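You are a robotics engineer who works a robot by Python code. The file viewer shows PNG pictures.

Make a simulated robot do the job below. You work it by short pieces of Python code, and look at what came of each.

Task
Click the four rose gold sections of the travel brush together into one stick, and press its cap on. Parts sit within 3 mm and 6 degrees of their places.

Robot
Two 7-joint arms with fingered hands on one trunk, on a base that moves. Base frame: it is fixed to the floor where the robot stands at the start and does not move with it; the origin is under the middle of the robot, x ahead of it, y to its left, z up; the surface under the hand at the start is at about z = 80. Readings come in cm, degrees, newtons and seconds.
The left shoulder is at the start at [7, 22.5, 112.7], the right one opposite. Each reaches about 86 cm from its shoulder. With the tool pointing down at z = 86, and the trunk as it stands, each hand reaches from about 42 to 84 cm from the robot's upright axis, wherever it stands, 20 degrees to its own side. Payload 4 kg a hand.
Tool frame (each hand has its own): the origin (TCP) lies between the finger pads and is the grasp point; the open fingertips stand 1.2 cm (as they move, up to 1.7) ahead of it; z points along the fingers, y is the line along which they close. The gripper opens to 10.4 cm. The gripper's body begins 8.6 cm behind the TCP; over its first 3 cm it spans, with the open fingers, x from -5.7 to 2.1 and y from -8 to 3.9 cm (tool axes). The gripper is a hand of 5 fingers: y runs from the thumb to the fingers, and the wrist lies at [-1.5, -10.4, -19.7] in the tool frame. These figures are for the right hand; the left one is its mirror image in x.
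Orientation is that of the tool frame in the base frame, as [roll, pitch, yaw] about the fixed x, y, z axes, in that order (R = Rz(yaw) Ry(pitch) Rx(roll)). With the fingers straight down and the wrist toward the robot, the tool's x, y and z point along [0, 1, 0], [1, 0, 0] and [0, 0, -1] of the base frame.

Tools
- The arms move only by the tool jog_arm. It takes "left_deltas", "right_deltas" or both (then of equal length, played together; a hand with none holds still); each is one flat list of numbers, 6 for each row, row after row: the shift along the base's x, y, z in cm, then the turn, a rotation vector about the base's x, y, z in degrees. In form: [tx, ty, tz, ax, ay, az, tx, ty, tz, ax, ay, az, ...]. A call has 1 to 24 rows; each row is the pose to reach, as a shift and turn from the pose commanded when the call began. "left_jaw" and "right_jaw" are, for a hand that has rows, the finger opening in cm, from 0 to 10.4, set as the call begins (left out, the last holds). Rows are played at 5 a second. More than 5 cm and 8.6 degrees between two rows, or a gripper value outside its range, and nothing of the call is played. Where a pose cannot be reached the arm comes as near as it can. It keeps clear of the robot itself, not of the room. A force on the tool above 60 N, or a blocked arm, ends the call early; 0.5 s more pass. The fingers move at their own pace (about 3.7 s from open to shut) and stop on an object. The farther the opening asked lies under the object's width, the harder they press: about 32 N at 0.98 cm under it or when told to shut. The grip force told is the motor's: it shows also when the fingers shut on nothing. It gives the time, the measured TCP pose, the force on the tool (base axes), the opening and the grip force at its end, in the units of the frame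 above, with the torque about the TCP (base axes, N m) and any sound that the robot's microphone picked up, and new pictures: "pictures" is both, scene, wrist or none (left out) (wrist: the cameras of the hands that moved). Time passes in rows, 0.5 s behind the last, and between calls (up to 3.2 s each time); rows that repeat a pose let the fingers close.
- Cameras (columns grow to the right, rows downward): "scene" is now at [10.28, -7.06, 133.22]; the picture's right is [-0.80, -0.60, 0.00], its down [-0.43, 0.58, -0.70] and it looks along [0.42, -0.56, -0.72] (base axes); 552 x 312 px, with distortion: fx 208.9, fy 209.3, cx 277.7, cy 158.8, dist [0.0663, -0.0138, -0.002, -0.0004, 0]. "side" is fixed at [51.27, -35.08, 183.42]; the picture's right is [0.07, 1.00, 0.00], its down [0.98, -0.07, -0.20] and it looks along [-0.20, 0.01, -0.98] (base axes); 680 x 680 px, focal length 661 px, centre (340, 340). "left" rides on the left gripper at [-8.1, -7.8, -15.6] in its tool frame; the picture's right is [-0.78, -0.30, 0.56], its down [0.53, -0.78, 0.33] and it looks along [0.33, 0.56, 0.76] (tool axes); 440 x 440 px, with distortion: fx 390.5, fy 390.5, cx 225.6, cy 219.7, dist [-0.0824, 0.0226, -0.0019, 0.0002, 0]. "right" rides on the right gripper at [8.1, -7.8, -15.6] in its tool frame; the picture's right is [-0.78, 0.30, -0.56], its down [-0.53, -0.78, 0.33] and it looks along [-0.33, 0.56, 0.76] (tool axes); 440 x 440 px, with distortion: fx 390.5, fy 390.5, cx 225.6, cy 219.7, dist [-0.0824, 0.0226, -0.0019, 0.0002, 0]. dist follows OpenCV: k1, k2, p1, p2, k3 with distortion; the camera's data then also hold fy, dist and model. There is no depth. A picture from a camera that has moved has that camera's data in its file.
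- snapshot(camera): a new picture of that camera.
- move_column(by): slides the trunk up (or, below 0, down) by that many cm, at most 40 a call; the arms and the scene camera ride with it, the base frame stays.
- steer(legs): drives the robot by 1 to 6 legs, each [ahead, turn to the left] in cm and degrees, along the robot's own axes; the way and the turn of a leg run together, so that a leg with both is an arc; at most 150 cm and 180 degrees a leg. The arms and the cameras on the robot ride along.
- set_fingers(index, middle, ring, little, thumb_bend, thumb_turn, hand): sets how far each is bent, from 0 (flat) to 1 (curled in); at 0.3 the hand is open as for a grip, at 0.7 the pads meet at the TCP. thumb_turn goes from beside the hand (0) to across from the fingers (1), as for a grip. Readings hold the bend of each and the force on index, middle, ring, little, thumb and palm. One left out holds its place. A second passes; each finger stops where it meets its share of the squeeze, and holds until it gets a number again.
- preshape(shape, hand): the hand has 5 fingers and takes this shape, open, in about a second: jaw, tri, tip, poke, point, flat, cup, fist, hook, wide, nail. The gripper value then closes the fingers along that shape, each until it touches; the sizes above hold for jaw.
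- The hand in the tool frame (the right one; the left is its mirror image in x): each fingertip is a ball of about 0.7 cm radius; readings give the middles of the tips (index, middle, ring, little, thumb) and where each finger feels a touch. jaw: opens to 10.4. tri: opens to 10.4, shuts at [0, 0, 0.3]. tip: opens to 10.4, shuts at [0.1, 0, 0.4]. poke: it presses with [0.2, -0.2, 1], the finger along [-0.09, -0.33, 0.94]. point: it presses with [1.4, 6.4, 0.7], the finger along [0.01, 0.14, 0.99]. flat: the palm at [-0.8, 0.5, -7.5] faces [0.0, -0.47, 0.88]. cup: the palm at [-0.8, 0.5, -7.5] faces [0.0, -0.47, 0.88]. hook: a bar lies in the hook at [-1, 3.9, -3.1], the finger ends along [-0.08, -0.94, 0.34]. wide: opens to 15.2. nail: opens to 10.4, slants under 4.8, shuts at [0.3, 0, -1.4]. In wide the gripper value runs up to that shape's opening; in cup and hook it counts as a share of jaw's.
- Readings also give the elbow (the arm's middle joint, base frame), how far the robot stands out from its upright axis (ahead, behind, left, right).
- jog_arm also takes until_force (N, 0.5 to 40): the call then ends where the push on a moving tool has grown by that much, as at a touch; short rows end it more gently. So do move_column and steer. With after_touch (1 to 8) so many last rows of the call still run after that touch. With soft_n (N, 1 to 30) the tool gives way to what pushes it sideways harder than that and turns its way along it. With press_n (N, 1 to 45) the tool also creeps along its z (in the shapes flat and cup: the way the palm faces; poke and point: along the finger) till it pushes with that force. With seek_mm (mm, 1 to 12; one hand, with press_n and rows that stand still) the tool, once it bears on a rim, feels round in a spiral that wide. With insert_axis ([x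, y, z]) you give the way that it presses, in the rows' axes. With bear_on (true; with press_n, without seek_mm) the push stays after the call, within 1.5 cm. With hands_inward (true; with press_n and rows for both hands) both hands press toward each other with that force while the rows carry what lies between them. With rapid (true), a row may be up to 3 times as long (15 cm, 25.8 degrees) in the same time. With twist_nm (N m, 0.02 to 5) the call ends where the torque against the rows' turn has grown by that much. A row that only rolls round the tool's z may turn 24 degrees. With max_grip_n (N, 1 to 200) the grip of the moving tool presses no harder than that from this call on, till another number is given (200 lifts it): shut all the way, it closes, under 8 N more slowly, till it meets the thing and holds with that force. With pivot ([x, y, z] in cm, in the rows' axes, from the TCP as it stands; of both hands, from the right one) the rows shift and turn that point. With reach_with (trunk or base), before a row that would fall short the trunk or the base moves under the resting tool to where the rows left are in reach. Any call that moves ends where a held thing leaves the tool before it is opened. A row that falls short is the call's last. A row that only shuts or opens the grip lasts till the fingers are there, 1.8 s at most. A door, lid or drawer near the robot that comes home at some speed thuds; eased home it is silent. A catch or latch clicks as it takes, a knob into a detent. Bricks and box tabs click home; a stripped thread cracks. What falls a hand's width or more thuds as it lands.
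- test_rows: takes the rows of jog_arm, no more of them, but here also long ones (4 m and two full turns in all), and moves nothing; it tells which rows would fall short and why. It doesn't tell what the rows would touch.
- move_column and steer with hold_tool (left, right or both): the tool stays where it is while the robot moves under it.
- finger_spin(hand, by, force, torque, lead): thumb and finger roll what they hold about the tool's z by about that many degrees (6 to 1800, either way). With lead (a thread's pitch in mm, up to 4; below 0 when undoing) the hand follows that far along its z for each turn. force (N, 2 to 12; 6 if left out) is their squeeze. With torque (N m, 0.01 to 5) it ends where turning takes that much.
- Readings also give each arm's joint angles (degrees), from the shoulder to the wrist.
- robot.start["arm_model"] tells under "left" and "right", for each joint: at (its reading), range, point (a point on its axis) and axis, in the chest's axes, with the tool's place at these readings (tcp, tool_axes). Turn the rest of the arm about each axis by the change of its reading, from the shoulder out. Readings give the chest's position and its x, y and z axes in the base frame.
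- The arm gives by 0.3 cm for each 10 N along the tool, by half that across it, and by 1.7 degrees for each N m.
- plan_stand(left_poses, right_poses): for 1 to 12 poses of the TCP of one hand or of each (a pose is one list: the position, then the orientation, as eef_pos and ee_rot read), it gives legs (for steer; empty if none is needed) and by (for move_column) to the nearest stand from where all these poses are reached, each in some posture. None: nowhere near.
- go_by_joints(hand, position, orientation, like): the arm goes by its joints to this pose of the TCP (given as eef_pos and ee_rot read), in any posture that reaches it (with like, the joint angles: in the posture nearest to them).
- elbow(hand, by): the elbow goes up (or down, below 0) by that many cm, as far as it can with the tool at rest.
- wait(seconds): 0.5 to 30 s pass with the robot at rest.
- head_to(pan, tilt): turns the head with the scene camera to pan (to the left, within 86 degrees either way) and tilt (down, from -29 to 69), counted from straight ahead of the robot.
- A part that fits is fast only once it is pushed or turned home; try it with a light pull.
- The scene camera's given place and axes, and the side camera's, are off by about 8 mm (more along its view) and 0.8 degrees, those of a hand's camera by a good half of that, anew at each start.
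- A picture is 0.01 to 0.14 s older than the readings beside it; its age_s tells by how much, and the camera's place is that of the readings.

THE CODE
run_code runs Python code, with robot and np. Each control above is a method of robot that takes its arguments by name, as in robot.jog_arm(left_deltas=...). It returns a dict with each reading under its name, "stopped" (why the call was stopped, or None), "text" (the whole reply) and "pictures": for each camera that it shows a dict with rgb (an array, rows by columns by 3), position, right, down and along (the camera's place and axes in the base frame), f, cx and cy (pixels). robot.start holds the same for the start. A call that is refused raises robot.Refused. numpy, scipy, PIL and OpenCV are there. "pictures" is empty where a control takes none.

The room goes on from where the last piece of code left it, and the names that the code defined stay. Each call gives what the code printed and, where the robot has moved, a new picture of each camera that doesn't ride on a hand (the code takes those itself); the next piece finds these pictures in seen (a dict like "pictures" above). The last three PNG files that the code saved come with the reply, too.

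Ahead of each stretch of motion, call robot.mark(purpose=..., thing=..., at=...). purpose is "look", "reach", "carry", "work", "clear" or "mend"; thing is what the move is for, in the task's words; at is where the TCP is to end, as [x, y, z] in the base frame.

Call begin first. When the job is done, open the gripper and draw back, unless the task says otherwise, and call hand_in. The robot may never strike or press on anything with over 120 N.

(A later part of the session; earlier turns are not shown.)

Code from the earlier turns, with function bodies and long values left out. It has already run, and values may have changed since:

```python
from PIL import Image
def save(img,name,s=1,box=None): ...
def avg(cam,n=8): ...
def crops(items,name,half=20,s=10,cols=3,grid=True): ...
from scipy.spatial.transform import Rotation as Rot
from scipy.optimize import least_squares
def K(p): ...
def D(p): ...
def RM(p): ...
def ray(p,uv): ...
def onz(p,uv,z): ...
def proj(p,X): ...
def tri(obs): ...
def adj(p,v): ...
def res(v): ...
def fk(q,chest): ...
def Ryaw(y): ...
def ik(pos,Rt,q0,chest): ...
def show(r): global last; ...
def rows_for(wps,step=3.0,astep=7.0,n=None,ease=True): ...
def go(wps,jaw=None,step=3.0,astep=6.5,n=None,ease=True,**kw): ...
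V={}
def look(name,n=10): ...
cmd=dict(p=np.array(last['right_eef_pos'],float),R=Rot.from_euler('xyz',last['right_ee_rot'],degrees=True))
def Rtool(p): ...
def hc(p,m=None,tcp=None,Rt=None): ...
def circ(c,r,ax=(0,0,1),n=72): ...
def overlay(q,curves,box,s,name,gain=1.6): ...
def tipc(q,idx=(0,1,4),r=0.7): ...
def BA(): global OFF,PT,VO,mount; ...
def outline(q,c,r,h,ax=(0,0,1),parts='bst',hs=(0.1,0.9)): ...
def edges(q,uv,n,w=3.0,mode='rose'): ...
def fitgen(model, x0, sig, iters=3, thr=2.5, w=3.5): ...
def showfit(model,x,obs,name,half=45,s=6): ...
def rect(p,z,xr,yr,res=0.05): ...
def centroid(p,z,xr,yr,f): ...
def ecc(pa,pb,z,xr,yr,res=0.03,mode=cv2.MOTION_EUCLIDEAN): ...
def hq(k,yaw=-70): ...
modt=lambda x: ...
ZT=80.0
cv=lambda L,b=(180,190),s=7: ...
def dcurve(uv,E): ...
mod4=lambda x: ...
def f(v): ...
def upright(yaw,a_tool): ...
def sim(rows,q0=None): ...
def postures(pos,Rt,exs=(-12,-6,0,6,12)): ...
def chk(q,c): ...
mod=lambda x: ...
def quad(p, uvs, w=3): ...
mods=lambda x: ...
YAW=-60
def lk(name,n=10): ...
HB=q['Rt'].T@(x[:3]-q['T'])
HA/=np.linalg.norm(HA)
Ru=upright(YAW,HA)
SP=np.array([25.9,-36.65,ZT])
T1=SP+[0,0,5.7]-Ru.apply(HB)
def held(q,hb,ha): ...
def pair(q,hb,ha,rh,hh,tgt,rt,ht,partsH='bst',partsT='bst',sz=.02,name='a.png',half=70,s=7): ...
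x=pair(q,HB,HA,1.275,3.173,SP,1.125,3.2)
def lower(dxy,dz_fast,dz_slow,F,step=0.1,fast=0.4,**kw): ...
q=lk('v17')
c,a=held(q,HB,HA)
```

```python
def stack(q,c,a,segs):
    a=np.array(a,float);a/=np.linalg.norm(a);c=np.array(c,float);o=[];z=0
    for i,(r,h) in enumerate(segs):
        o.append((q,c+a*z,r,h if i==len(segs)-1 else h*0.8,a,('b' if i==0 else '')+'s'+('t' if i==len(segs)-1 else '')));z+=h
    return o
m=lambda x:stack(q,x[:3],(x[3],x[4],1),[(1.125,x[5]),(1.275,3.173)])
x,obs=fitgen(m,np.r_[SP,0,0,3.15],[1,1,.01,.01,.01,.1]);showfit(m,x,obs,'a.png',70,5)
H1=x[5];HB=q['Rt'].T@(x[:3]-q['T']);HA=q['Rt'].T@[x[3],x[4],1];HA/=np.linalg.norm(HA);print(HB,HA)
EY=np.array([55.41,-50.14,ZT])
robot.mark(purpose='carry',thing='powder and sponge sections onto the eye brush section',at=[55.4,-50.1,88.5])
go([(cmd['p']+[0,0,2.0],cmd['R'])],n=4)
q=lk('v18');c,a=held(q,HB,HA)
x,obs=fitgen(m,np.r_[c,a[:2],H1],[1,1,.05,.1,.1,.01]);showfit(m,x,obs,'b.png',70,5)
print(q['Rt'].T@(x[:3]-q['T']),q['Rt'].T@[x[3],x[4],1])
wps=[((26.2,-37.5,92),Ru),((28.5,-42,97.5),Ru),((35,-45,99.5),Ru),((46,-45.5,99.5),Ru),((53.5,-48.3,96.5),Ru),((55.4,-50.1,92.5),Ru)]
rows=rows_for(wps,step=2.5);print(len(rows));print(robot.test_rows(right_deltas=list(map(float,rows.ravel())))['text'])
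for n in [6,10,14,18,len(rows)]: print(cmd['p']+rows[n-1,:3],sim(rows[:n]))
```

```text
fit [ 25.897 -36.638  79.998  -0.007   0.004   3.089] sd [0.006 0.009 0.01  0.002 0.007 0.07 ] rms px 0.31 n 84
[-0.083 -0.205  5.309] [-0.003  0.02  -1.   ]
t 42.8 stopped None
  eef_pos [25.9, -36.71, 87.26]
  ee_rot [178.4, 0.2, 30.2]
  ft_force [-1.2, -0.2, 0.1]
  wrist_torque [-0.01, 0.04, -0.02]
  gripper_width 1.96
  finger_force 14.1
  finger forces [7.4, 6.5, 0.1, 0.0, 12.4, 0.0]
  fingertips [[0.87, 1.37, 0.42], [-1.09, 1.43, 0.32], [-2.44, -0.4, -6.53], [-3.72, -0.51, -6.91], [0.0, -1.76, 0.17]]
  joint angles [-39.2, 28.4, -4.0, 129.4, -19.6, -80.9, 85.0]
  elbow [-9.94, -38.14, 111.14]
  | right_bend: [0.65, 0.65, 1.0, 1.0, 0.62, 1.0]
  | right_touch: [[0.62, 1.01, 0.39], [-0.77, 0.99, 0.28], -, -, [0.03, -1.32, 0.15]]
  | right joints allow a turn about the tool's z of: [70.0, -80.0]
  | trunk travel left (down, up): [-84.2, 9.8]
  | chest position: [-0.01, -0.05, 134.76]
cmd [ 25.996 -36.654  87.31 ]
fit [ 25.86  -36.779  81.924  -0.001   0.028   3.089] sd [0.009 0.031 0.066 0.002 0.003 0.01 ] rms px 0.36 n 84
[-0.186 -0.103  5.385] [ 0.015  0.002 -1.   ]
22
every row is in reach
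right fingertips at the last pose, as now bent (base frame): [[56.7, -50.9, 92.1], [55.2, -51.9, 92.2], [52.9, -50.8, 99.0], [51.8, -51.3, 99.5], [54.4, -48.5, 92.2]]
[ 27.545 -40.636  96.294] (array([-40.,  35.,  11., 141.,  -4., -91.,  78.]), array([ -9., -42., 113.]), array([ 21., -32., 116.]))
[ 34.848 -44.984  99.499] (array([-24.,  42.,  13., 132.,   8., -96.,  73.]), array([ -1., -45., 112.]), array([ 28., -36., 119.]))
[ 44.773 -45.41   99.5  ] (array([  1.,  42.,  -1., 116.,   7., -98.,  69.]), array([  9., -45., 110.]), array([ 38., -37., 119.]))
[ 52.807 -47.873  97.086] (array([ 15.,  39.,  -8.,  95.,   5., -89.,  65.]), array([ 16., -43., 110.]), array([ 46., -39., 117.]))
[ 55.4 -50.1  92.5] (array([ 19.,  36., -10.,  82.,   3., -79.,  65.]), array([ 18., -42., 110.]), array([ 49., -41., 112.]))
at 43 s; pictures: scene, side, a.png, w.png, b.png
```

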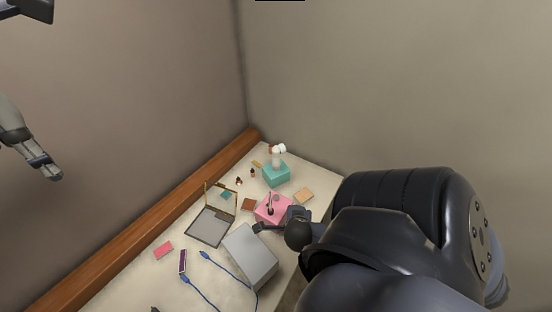

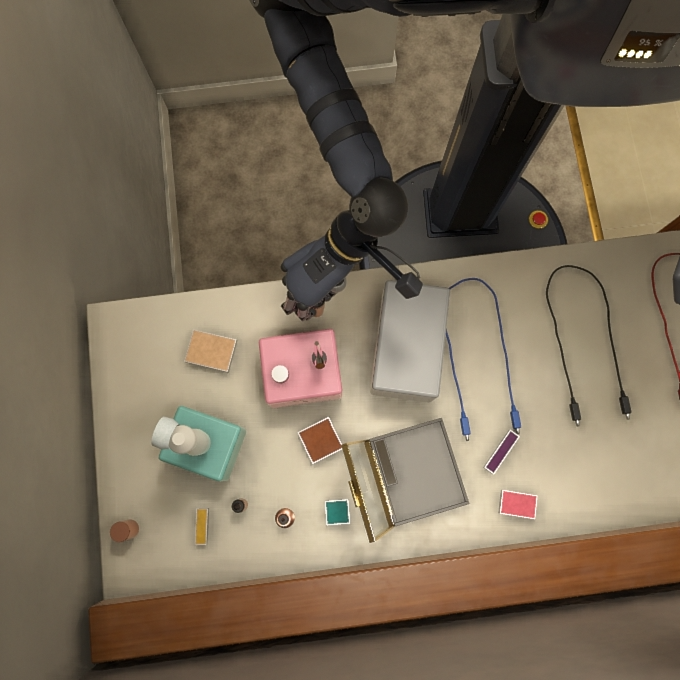

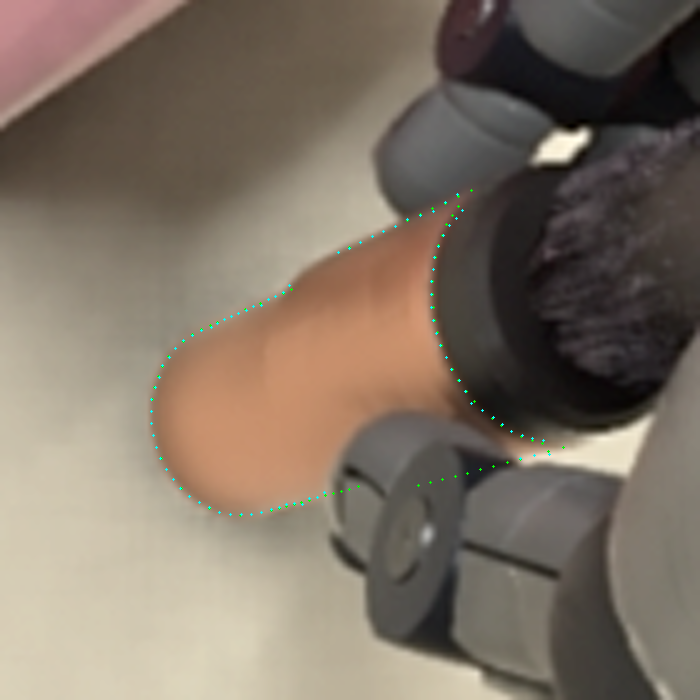

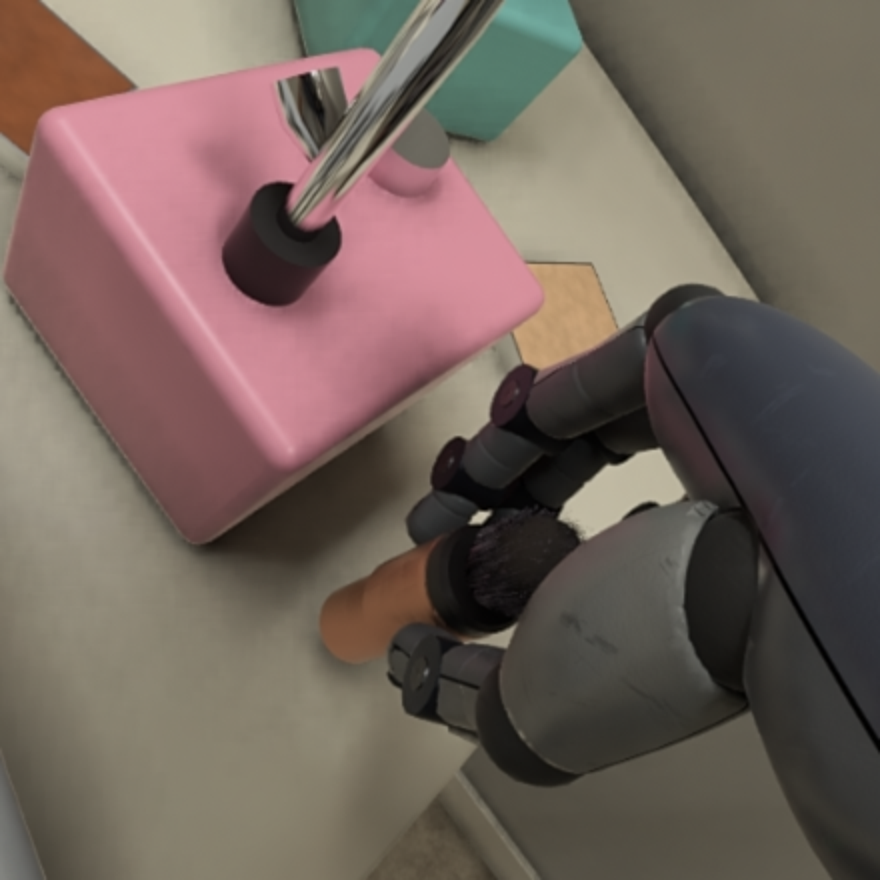

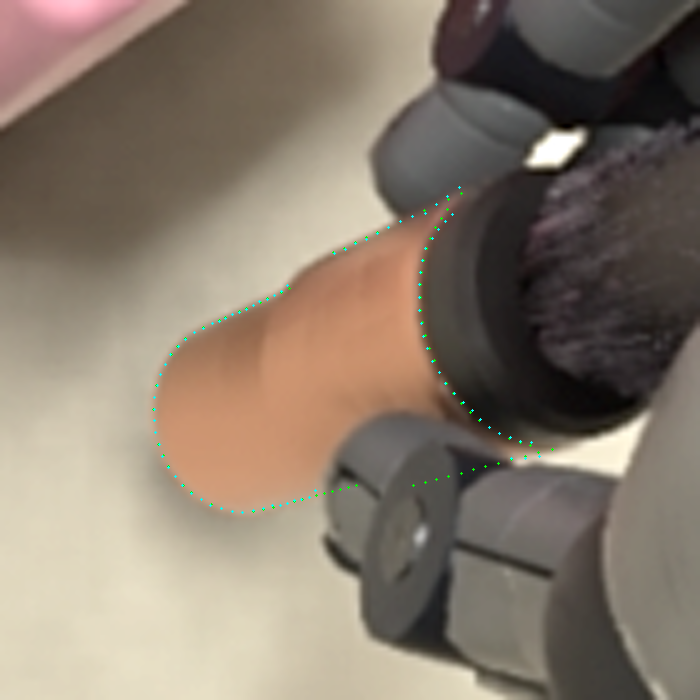

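```python
HB=q['Rt'].T@(x[:3]-q['T']);HA=q['Rt'].T@[x[3],x[4],1];HA/=np.linalg.norm(HA)
Ru=upright(YAW,HA);T1=EY+[0,0,6.6]-Ru.apply(HB)
go([((26.2,-37.5,92),Ru),((28.5,-42,97.5),Ru),((35,-45,99.5),Ru),((46,-45.3,99.5),Ru),((54.3,-47.8,96.8),Ru),(T1,Ru)],step=2.4)
q=lk('v19');c,a=held(q,HB,HA)
m2=lambda x:stack(q,x[:3],(x[3],x[4],1),[(1.125,H1),(1.275,3.173)])+[(q,(x[5],x[6],ZT),x[7],x[8],(0,0,1),'bst')]
x,obs=fitgen(m2,np.r_[c,a[:2],EY[:2],0.98,3.2],[1,1,.03,.1,.1,1,1,.2,.5],w=6);showfit(m2,x,obs,'a.png',70,7)
print(q['Rt'].T@(x[:3]-q['T']),q['Rt'].T@[x[3],x[4],1],'target-held',x[5:7]-x[:2])
```

```text
t 48.0 stopped None
  eef_pos [55.5, -50.22, 91.87]
  ee_rot [179.9, -0.6, 30.2]
  ft_force [0.1, 0.7, -0.3]
  wrist_torque [0.0, 0.01, 0.02]
  gripper_width 1.88
  finger_force 13.9
  finger forces [6.6, 6.4, 0.1, 0.0, 11.8, 0.0]
  fingertips [[0.95, 1.31, 0.4], [-0.88, 1.51, 0.35], [-2.44, -0.4, -6.53], [-3.72, -0.51, -6.91], [0.0, -1.76, 0.17]]
  joint angles [19.8, 38.0, -12.2, 80.2, 6.4, -77.6, 65.8]
  elbow [17.84, -42.4, 110.8]
  | right_bend: [0.65, 0.65, 1.0, 1.0, 0.62, 1.0]
  | right_touch: [[0.55, 1.0, 0.31], [-0.7, 1.04, 0.32], -, -, [-0.05, -1.34, 0.25]]
  | right joints allow a turn about the tool's z of: [80.0, -120.0]
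  | trunk travel left (down, up): [-84.2, 9.8]
  | chest position: [-0.01, -0.05, 134.76]
cmd [ 55.548 -50.166  91.987]
fit [ 55.433 -50.1    86.575   0.003  -0.003  55.439 -50.101   0.973   3.225] sd [0.008 0.019 0.042 0.002 0.002 0.007 0.013 0.008 0.028] rms px 0.36 n 138
[-0.147 -0.126  5.411] [ 0.016  0.006 -1.   ] target-held [ 0.006 -0.001]
at 48 s; pictures: scene, side, w.png, a.png
```

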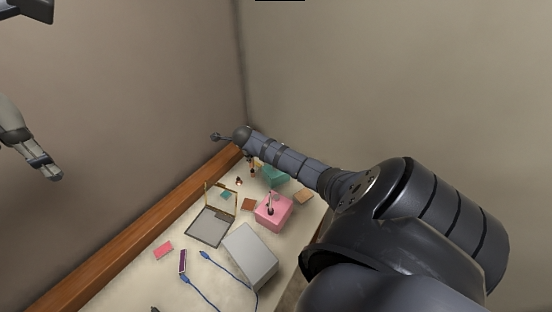

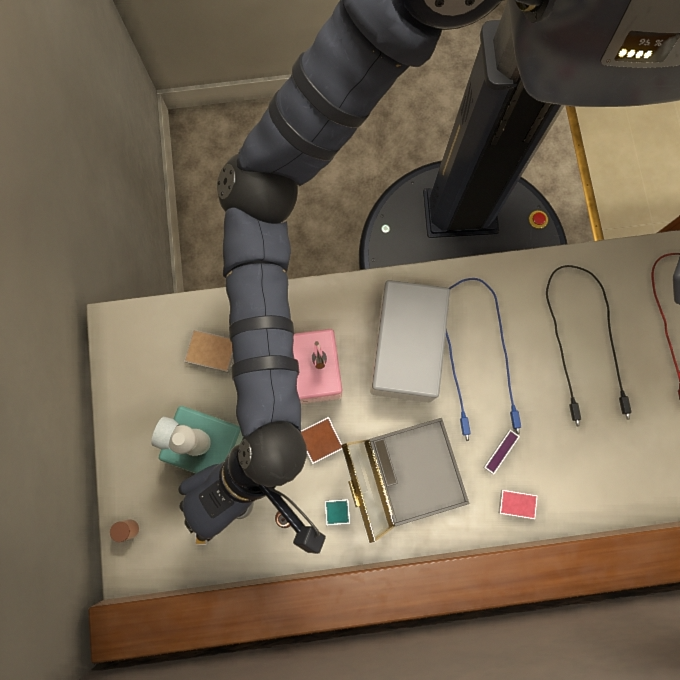

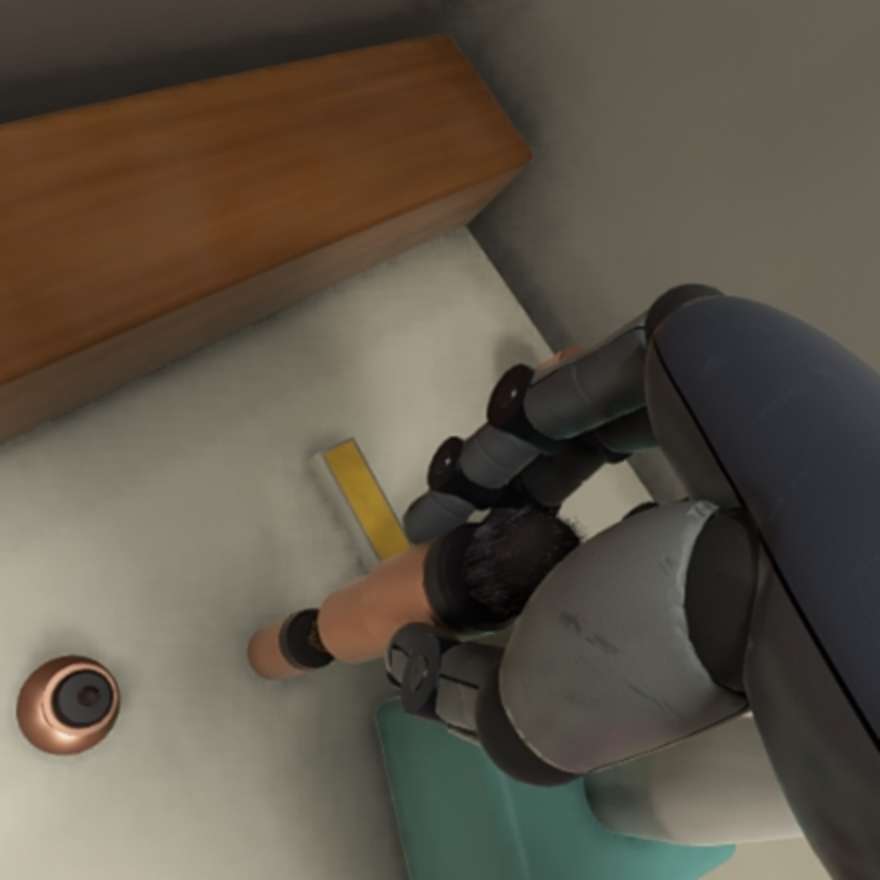

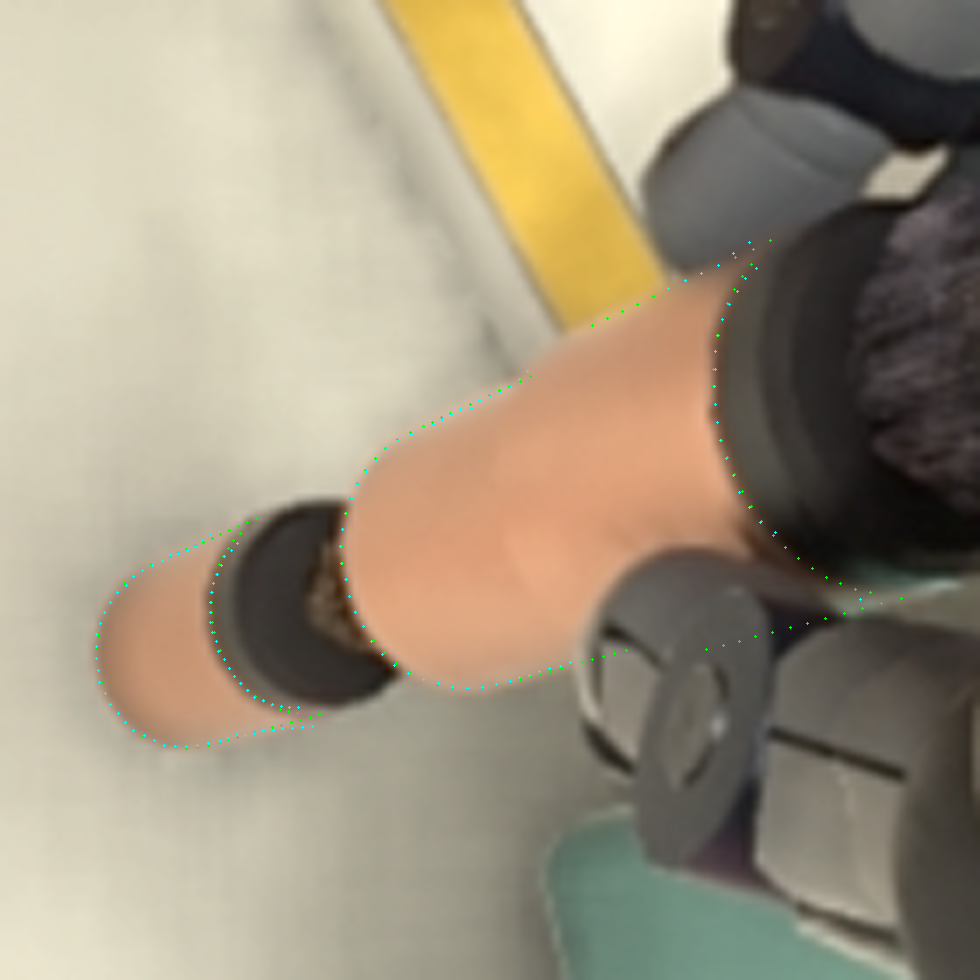

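```python
HB=q['Rt'].T@(x[:3]-q['T']);HA=q['Rt'].T@[x[3],x[4],1];HA/=np.linalg.norm(HA);EY=np.r_[x[5:7],ZT]
robot.mark(purpose='work',thing='click the sponge section onto the eye brush section',at=[55.55,-50.17,88.3])
r=lower((0.005,0),2.2,1.25,3.0,step=0.125,fast=0.45)
zb=r['right_eef_pos'][2]-HB[2];print('bottom z',zb)
if zb<83.4:
    r=lower((0,0),0,1.0,10.0,step=0.08)
q=lk('v20')
c,a=held(q,HB,HA)
overlay(q,[circ(c,1.125,a),circ(c+a*(H1+3.173),1.275,a),circ(EY,0.975)],(125,235,285,355),7,'a.png');
```

```text
t 51.3 stopped None
  eef_pos [55.61, -50.2, 88.55]
  ee_rot [179.9, -0.7, 30.2]
  ft_force [-0.2, 0.2, 1.6]
  wrist_torque [0.05, 0.0, 0.0]
  gripper_width 1.89
  finger_force 13.8
  finger forces [6.9, 5.9, 0.0, 0.0, 12.0, 0.0]
  fingertips [[0.95, 1.31, 0.4], [-0.88, 1.51, 0.35], [-2.44, -0.4, -6.53], [-3.72, -0.51, -6.91], [0.0, -1.8, 0.24]]
  joint angles [19.4, 36.0, -13.0, 75.3, 4.4, -72.6, 67.0]
  elbow [17.86, -41.43, 109.69]
  | right_bend: [0.65, 0.65, 1.0, 1.0, 0.61, 1.0]
  | right_touch: [[0.55, 1.04, 0.48], [-0.68, 1.01, 0.33], -, -, [-0.02, -1.34, 0.28]]
  | right joints allow a turn about the tool's z of: [70.0, -120.0]
  | trunk travel left (down, up): [-84.2, 9.8]
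  | chest position: [-0.03, -0.02, 134.77]
bottom z 83.13947342771004
t 54.2 stopped stopped in row 12 (right hand): the force on the tool changed by as much as was asked; the commanded pose now lies on the row's line, as far along as the tool got
  eef_pos [55.58, -50.13, 88.47]
  ee_rot [179.3, -0.8, 30.2]
  ft_force [-0.3, 0.6, 3.5]
  wrist_torque [0.02, 0.02, -0.01]
  gripper_width 1.89
  finger_force 13.5
  finger forces [7.6, 6.3, 0.0, 0.1, 13.0, 0.1]
  fingertips [[0.95, 1.31, 0.4], [-0.9, 1.38, 0.31], [-2.44, -0.4, -6.53], [-3.72, -0.51, -6.91], [0.02, -1.84, 0.12]]
  joint angles [19.3, 35.8, -13.0, 75.0, 3.8, -72.0, 67.2]
  elbow [17.63, -41.47, 110.08]
  | right_bend: [0.66, 0.65, 1.0, 1.0, 0.6, 1.0]
  | right_touch: [[0.6, 0.85, 0.26], [-0.7, 1.02, 0.33], -, -, [-0.02, -1.4, 0.17]]
  | right joints allow a turn about the tool's z of: [70.0, -120.0]
  | trunk travel left (down, up): [-84.2, 9.8]
  | chest position: [-0.08, -0.01, 134.66]
  | heard: snap
  | stopped in row 12 (right hand): the force on the tool changed by as much as was asked; the commanded pose now lies on the row's line, as far along as the tool got
at 54 s; pictures: scene, side, w.png, a.png
```

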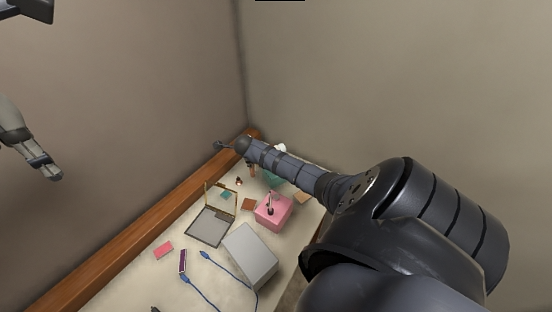

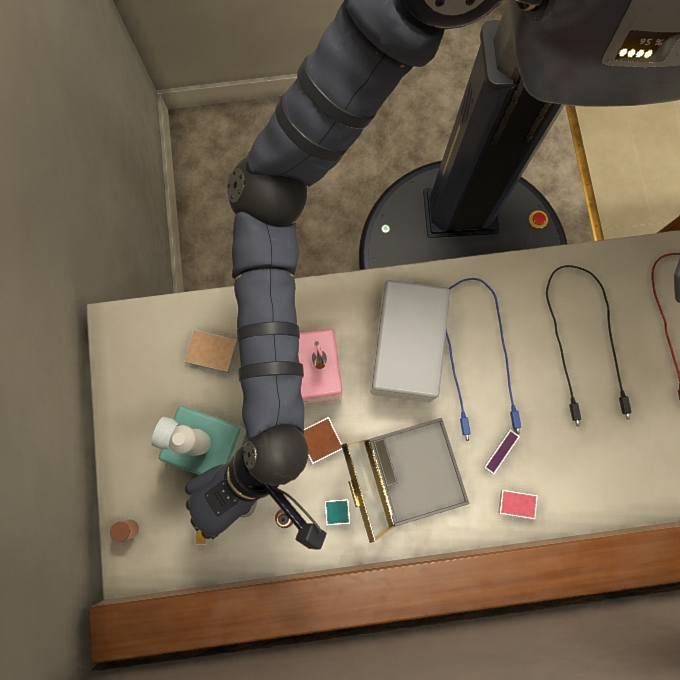

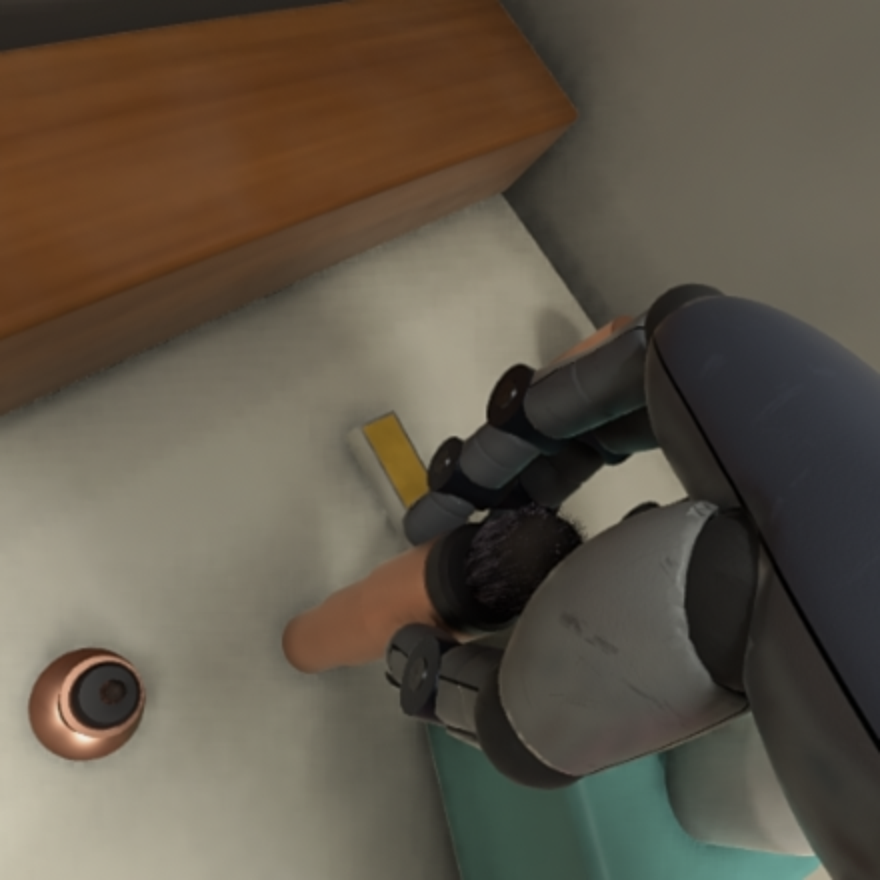

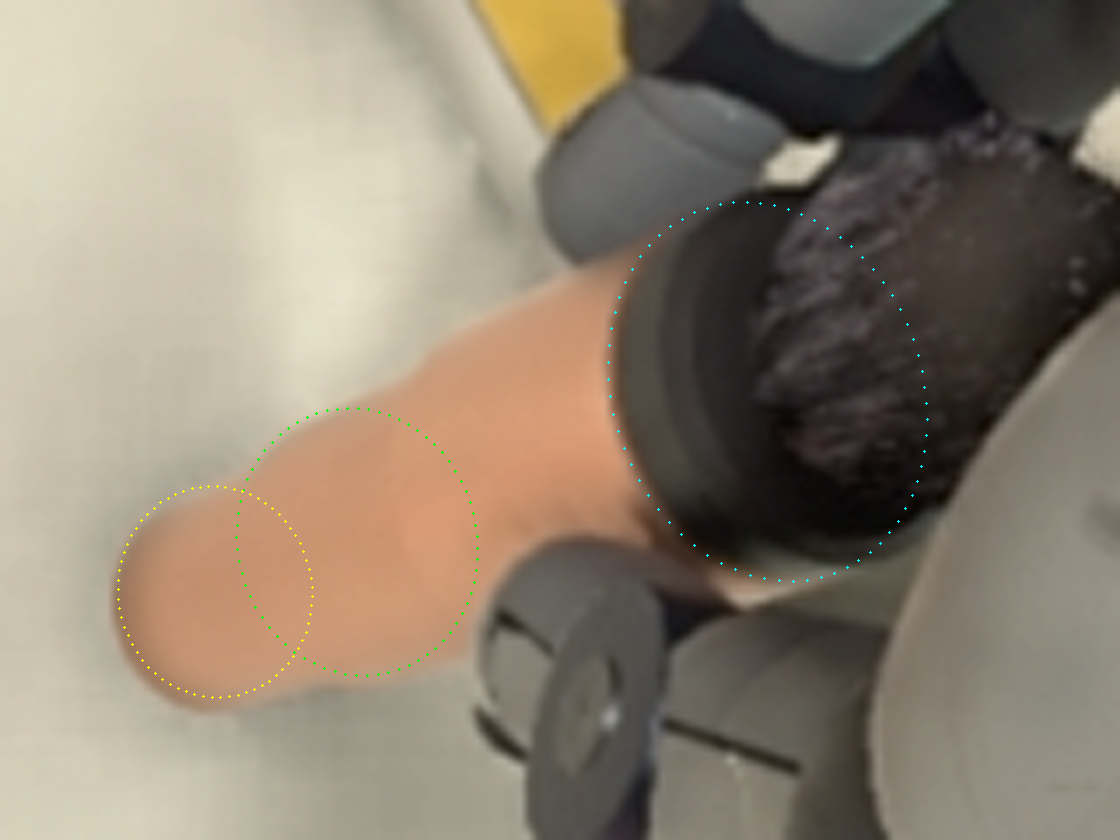

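```python
q=hc(V['v20'],tcp=V['v20']['cmd'])
m=lambda x:stack(q,x[:3],(x[3],x[4],1),[(0.975,x[5]),(1.125,H1),(1.275,3.173)])
x,obs=fitgen(m,np.r_[EY,0,0,3.1],[1,1,.01,.01,.01,.1]);H2=x[5]
HB=q['Rt'].T@(x[:3]-q['T']);HA=q['Rt'].T@[x[3],x[4],1];HA/=np.linalg.norm(HA);print(HB,HA)
def ring(q,c,r,n=49):
    uv=proj(q,circ(c,r,n=n))[:-1];t=np.roll(uv,-1,0)-np.roll(uv,1,0);nn=np.c_[-t[:,1],t[:,0]];nn/=np.linalg.norm(nn,axis=1)[:,None]
    return uv,nn*np.sign(nn[0]@(uv[0]-uv.mean(0)))
BS=np.array([57.77,-43.52,ZT]);z=np.array([0,0,1.])
ims=[]
for qq in [VO['v0'],hq('v19'),q]:
    u,v=proj(qq,BS+z*1.5)[0].astype(int);u=max(u,33)
    ims.append(overlay(qq,[circ(BS+z*.1,1.5),circ(BS+z*2.5,.96),circ(BS+z*3.3,.8)],(u-33,v-33,u+33,v+33),7,None))
Image.fromarray(np.hstack(ims)).save('a.png')
```

```text
fit [ 55.412 -50.054  79.997   0.002  -0.012   3.015] sd [0.006 0.009 0.01  0.002 0.006 0.085] rms px 0.37 n 107
[-0.199 -0.258  8.468] [ 0.011  0.022 -1.   ]
at 54 s; pictures: a.png
```

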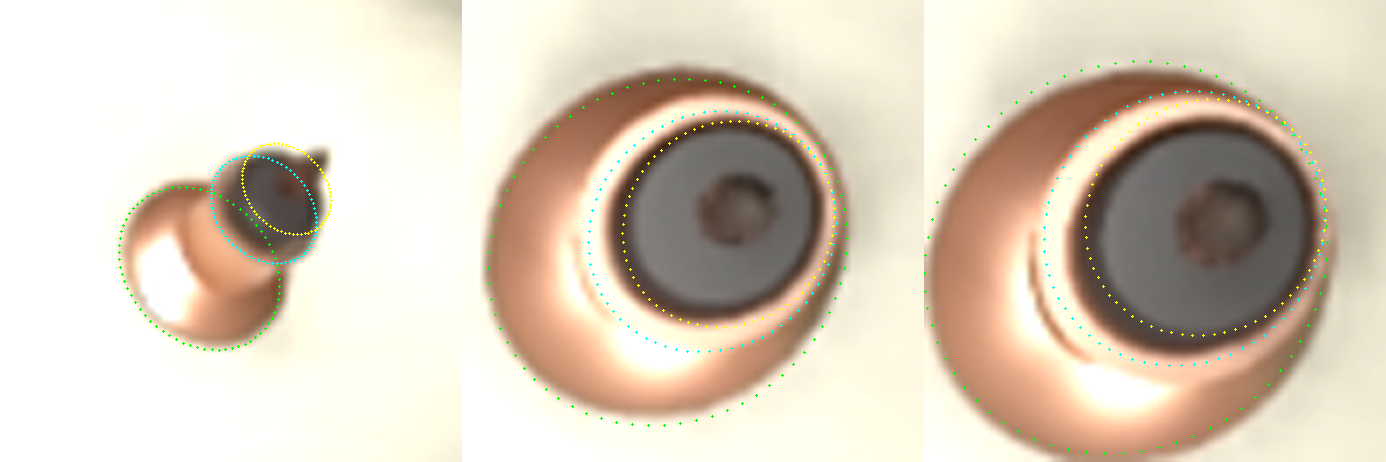

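```python
BS=np.array([57.8,-43.55,ZT]);T1=BS+[0,0,5.5]-cmd['R'].apply(HB)
robot.mark(purpose='carry',thing='three joined sections onto the footed base section',at=[58.0,-43.6,90.7])
go([(cmd['p']+[0,0,2.0],cmd['R'])],n=4)
q=hc(look('v21'));c,a=held(q,HB,HA)
x,obs=fitgen(m,np.r_[c,a[:2],H2],[1,1,.05,.1,.1,.01],w=5)
if sum(o[1].sum() for o in obs)>90:
    go([(cmd['p']+[0.3,1,2.8],cmd['R']),(T1+[-0.7,-2,0.3],cmd['R']),(T1,cmd['R'])],step=1.4)
q=lk('v22');c,a=held(q,HB,HA)
x,obs=fitgen(m,np.r_[c,a[:2],H2],[1,1,.05,.1,.1,.01],w=5);showfit(m,x,obs,'a.png',80,6)
print(q['Rt'].T@(x[:3]-q['T']),q['Rt'].T@[x[3],x[4],1])
```

```text
t 55.5 stopped None
  eef_pos [55.54, -50.24, 90.29]
  ee_rot [179.8, -0.8, 30.1]
  ft_force [-0.6, -0.6, -0.6]
  wrist_torque [-0.04, -0.02, -0.01]
  gripper_width 1.86
  finger_force 14.3
  finger forces [7.7, 5.8, 0.0, 0.0, 12.3, 0.0]
  fingertips [[0.95, 1.31, 0.4], [-0.93, 1.56, 0.39], [-2.44, -0.4, -6.53], [-3.72, -0.51, -6.91], [0.02, -1.84, 0.12]]
  joint angles [19.2, 36.8, -12.0, 78.1, 5.3, -75.1, 66.1]
  elbow [17.57, -41.53, 110.18]
  | right_bend: [0.66, 0.65, 1.0, 1.0, 0.62, 1.0]
  | right_touch: [[0.62, 0.95, 0.39], [-0.67, 0.91, 0.33], -, -, [-0.12, -1.29, 0.17]]
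  | right joints allow a turn about the tool's z of: [80.0, -120.0]
  | trunk travel left (down, up): [-84.2, 9.8]
  | chest position: [0.08, -0.03, 134.7]
cmd [ 55.553 -50.166  90.47 ]
fit [ 55.582 -49.941  81.677  -0.023  -0.042   3.014] sd [0.01  0.029 0.08  0.001 0.003 0.01 ] rms px 0.37 n 100
t 57.8 stopped None
  eef_pos [57.94, -43.71, 93.8]
  ee_rot [180.0, -0.7, 30.1]
  ft_force [-0.4, 0.1, -1.1]
  wrist_torque [0.04, 0.03, -0.03]
  gripper_width 1.82
  finger_force 14.0
  finger forces [7.4, 6.2, 0.0, 0.0, 12.2, 0.0]
  fingertips [[0.95, 1.31, 0.4], [-0.94, 1.4, 0.3], [-2.44, -0.4, -6.53], [-3.72, -0.51, -6.91], [0.08, -1.82, 0.33]]
  joint angles [24.5, 31.6, -15.5, 82.8, 1.1, -85.2, 67.8]
  elbow [20.38, -39.19, 109.72]
  | right_bend: [0.66, 0.66, 1.0, 1.0, 0.61, 1.0]
  | right_touch: [[0.58, 0.9, 0.47], [-0.7, 1.03, 0.35], -, -, [0.04, -1.4, 0.28]]
  | right joints allow a turn about the tool's z of: [80.0, -140.0]
  | trunk travel left (down, up): [-84.2, 9.8]
  | chest position: [0.1, -0.01, 134.7]
cmd [ 57.984 -43.721  93.971]
fit [ 57.941 -43.634  85.437  -0.008  -0.003   3.015] sd [0.008 0.024 0.063 0.001 0.002 0.01 ] rms px 0.35 n 102
[-0.12  -0.115  8.533] [ 0.006  0.    -1.   ]
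at 58 s; pictures: scene, side, w.png, a.png
```

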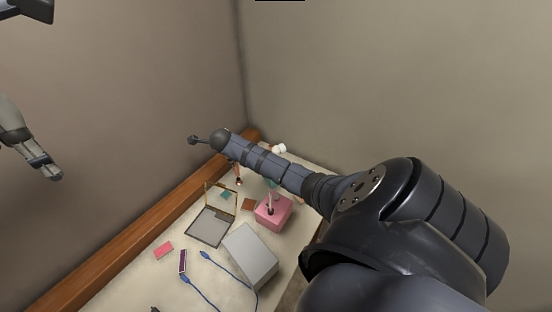

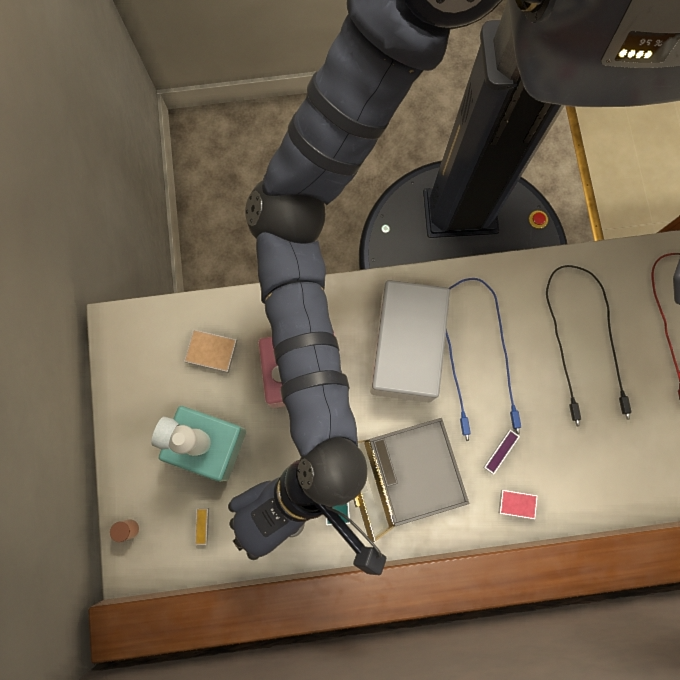

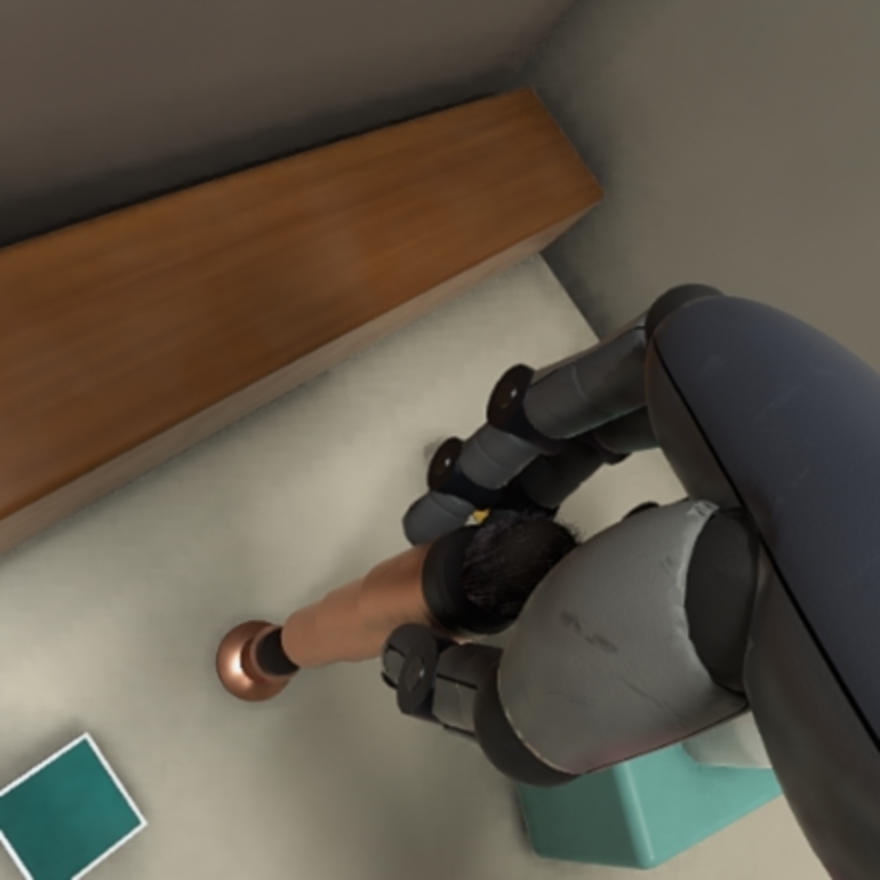

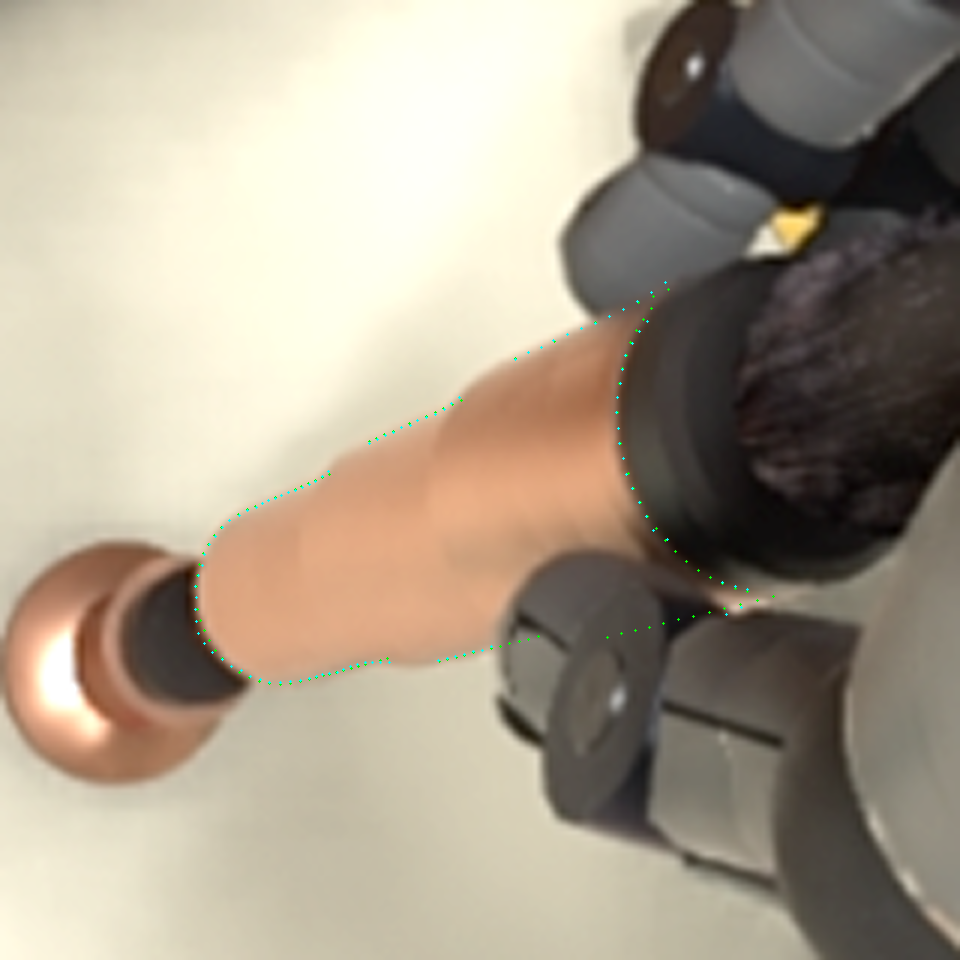

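```python
xh=x.copy();HB=q['Rt'].T@(x[:3]-q['T']);HA=q['Rt'].T@[x[3],x[4],1];HA/=np.linalg.norm(HA)
def fitring(q,c,r,mode,keep=None,thr=3):
    v=np.r_[c[:2],r]
    for it in range(3):
        uv,n=ring(q,np.r_[v[:2],c[2]],v[2]);E,W=edges(q,uv,n,4 if it==0 else 2,mode);ok=W>thr
        if keep: ok&=keep(uv)
        def f(v):
            uv,n=ring(q,np.r_[v[:2],c[2]],v[2]);return ((E-uv)*n).sum(1)[ok]/.4
        s=least_squares(f,v,loss='soft_l1');v=s.x
    return v,ok.sum(),round(.4*np.sqrt(np.mean(s.fun**2)),2)
for zz in [0.1,0.3]:
    print('foot',zz,fitring(q,BS+z*zz,1.5,'rose',lambda uv:uv[:,0]<139),fitring(hq('v19'),BS+z*zz,1.5,'rose'))
for zz in [2.2,2.5]:
    print('collar',zz,fitring(q,BS+z*zz,.8,'dark',lambda uv:uv[:,0]<138),fitring(hq('v19'),BS+z*zz,.8,'dark',lambda uv:uv[:,0]<42))
print(xh)
```

```text
foot 0.1 (array([ 57.799, -43.623,   1.52 ]), np.int64(34), np.float64(0.32)) (array([ 57.854, -43.544,   1.504]), np.int64(48), np.float64(0.28))
foot 0.3 (array([ 57.818, -43.554,   1.51 ]), np.int64(34), np.float64(0.32)) (array([ 57.858, -43.516,   1.493]), np.int64(48), np.float64(0.28))
collar 2.2 (array([ 57.796, -43.649,   0.787]), np.int64(24), np.float64(0.29)) (array([ 57.835, -43.592,   0.833]), np.int64(25), np.float64(0.13))
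collar 2.5 (array([ 57.829, -43.536,   0.779]), np.int64(24), np.float64(0.29)) (array([ 57.841, -43.547,   0.825]), np.int64(25), np.float64(0.13))
[ 57.941 -43.634  85.437  -0.008  -0.003   3.015]
at 58 s; pictures: none, as the robot has not moved
```

```python
robot.mark(purpose='work',thing='click the eye brush section onto the footed base section',at=[57.85,-43.67,90.7])
go([(cmd['p']+[-0.13,0.05,-1.75],cmd['R'])],n=4)
q=lk('v23');c,a=held(q,HB,HA)
x,obs=fitgen(m,np.r_[c,a[:2],H2],[1,1,.03,.1,.1,.01],w=3);showfit(m,x,obs,'a.png',85,6)
print(q['Rt'].T@(x[:3]-q['T']),q['Rt'].T@[x[3],x[4],1])
vb=fitring(q,BS+z*.2,1.5,'rose',lambda uv:uv[:,0]<143);print(vb,vb[0][:2]-x[:2])
```

```text
t 58.9 stopped None
  eef_pos [57.84, -43.7, 92.05]
  ee_rot [179.9, -0.7, 30.1]
  ft_force [1.0, 0.1, -0.1]
  wrist_torque [-0.07, 0.01, -0.01]
  gripper_width 1.73
  finger_force 13.8
  finger forces [7.1, 6.1, 0.1, 0.0, 11.3, 0.1]
  fingertips [[0.95, 1.31, 0.4], [-0.93, 1.55, 0.24], [-2.44, -0.4, -6.53], [-3.72, -0.51, -6.91], [-0.06, -1.87, 0.3]]
  joint angles [23.7, 30.9, -15.8, 80.8, 0.3, -82.8, 68.7]
  elbow [20.16, -39.09, 109.42]
  | right_bend: [0.65, 0.65, 1.0, 1.0, 0.61, 1.0]
  | right_touch: [[0.65, 0.97, 0.46], [-0.69, 1.03, 0.21], -, -, [0.13, -1.33, 0.28]]
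  | right joints allow a turn about the tool's z of: [80.0, -140.0]
  | trunk travel left (down, up): [-84.2, 9.8]
  | chest position: [0.09, -0.02, 134.7]
cmd [ 57.854 -43.671  92.221]
fit [ 57.795 -43.505  83.666  -0.005  -0.018   3.015] sd [0.007 0.017 0.035 0.001 0.002 0.01 ] rms px 0.4 n 101
[-0.095 -0.191  8.554] [ 0.001  0.015 -1.   ]
(array([ 57.775, -43.549,   1.509]), np.int64(30), np.float64(0.17)) [-0.02  -0.044]
at 59 s; pictures: scene, side, w.png, a.png
```

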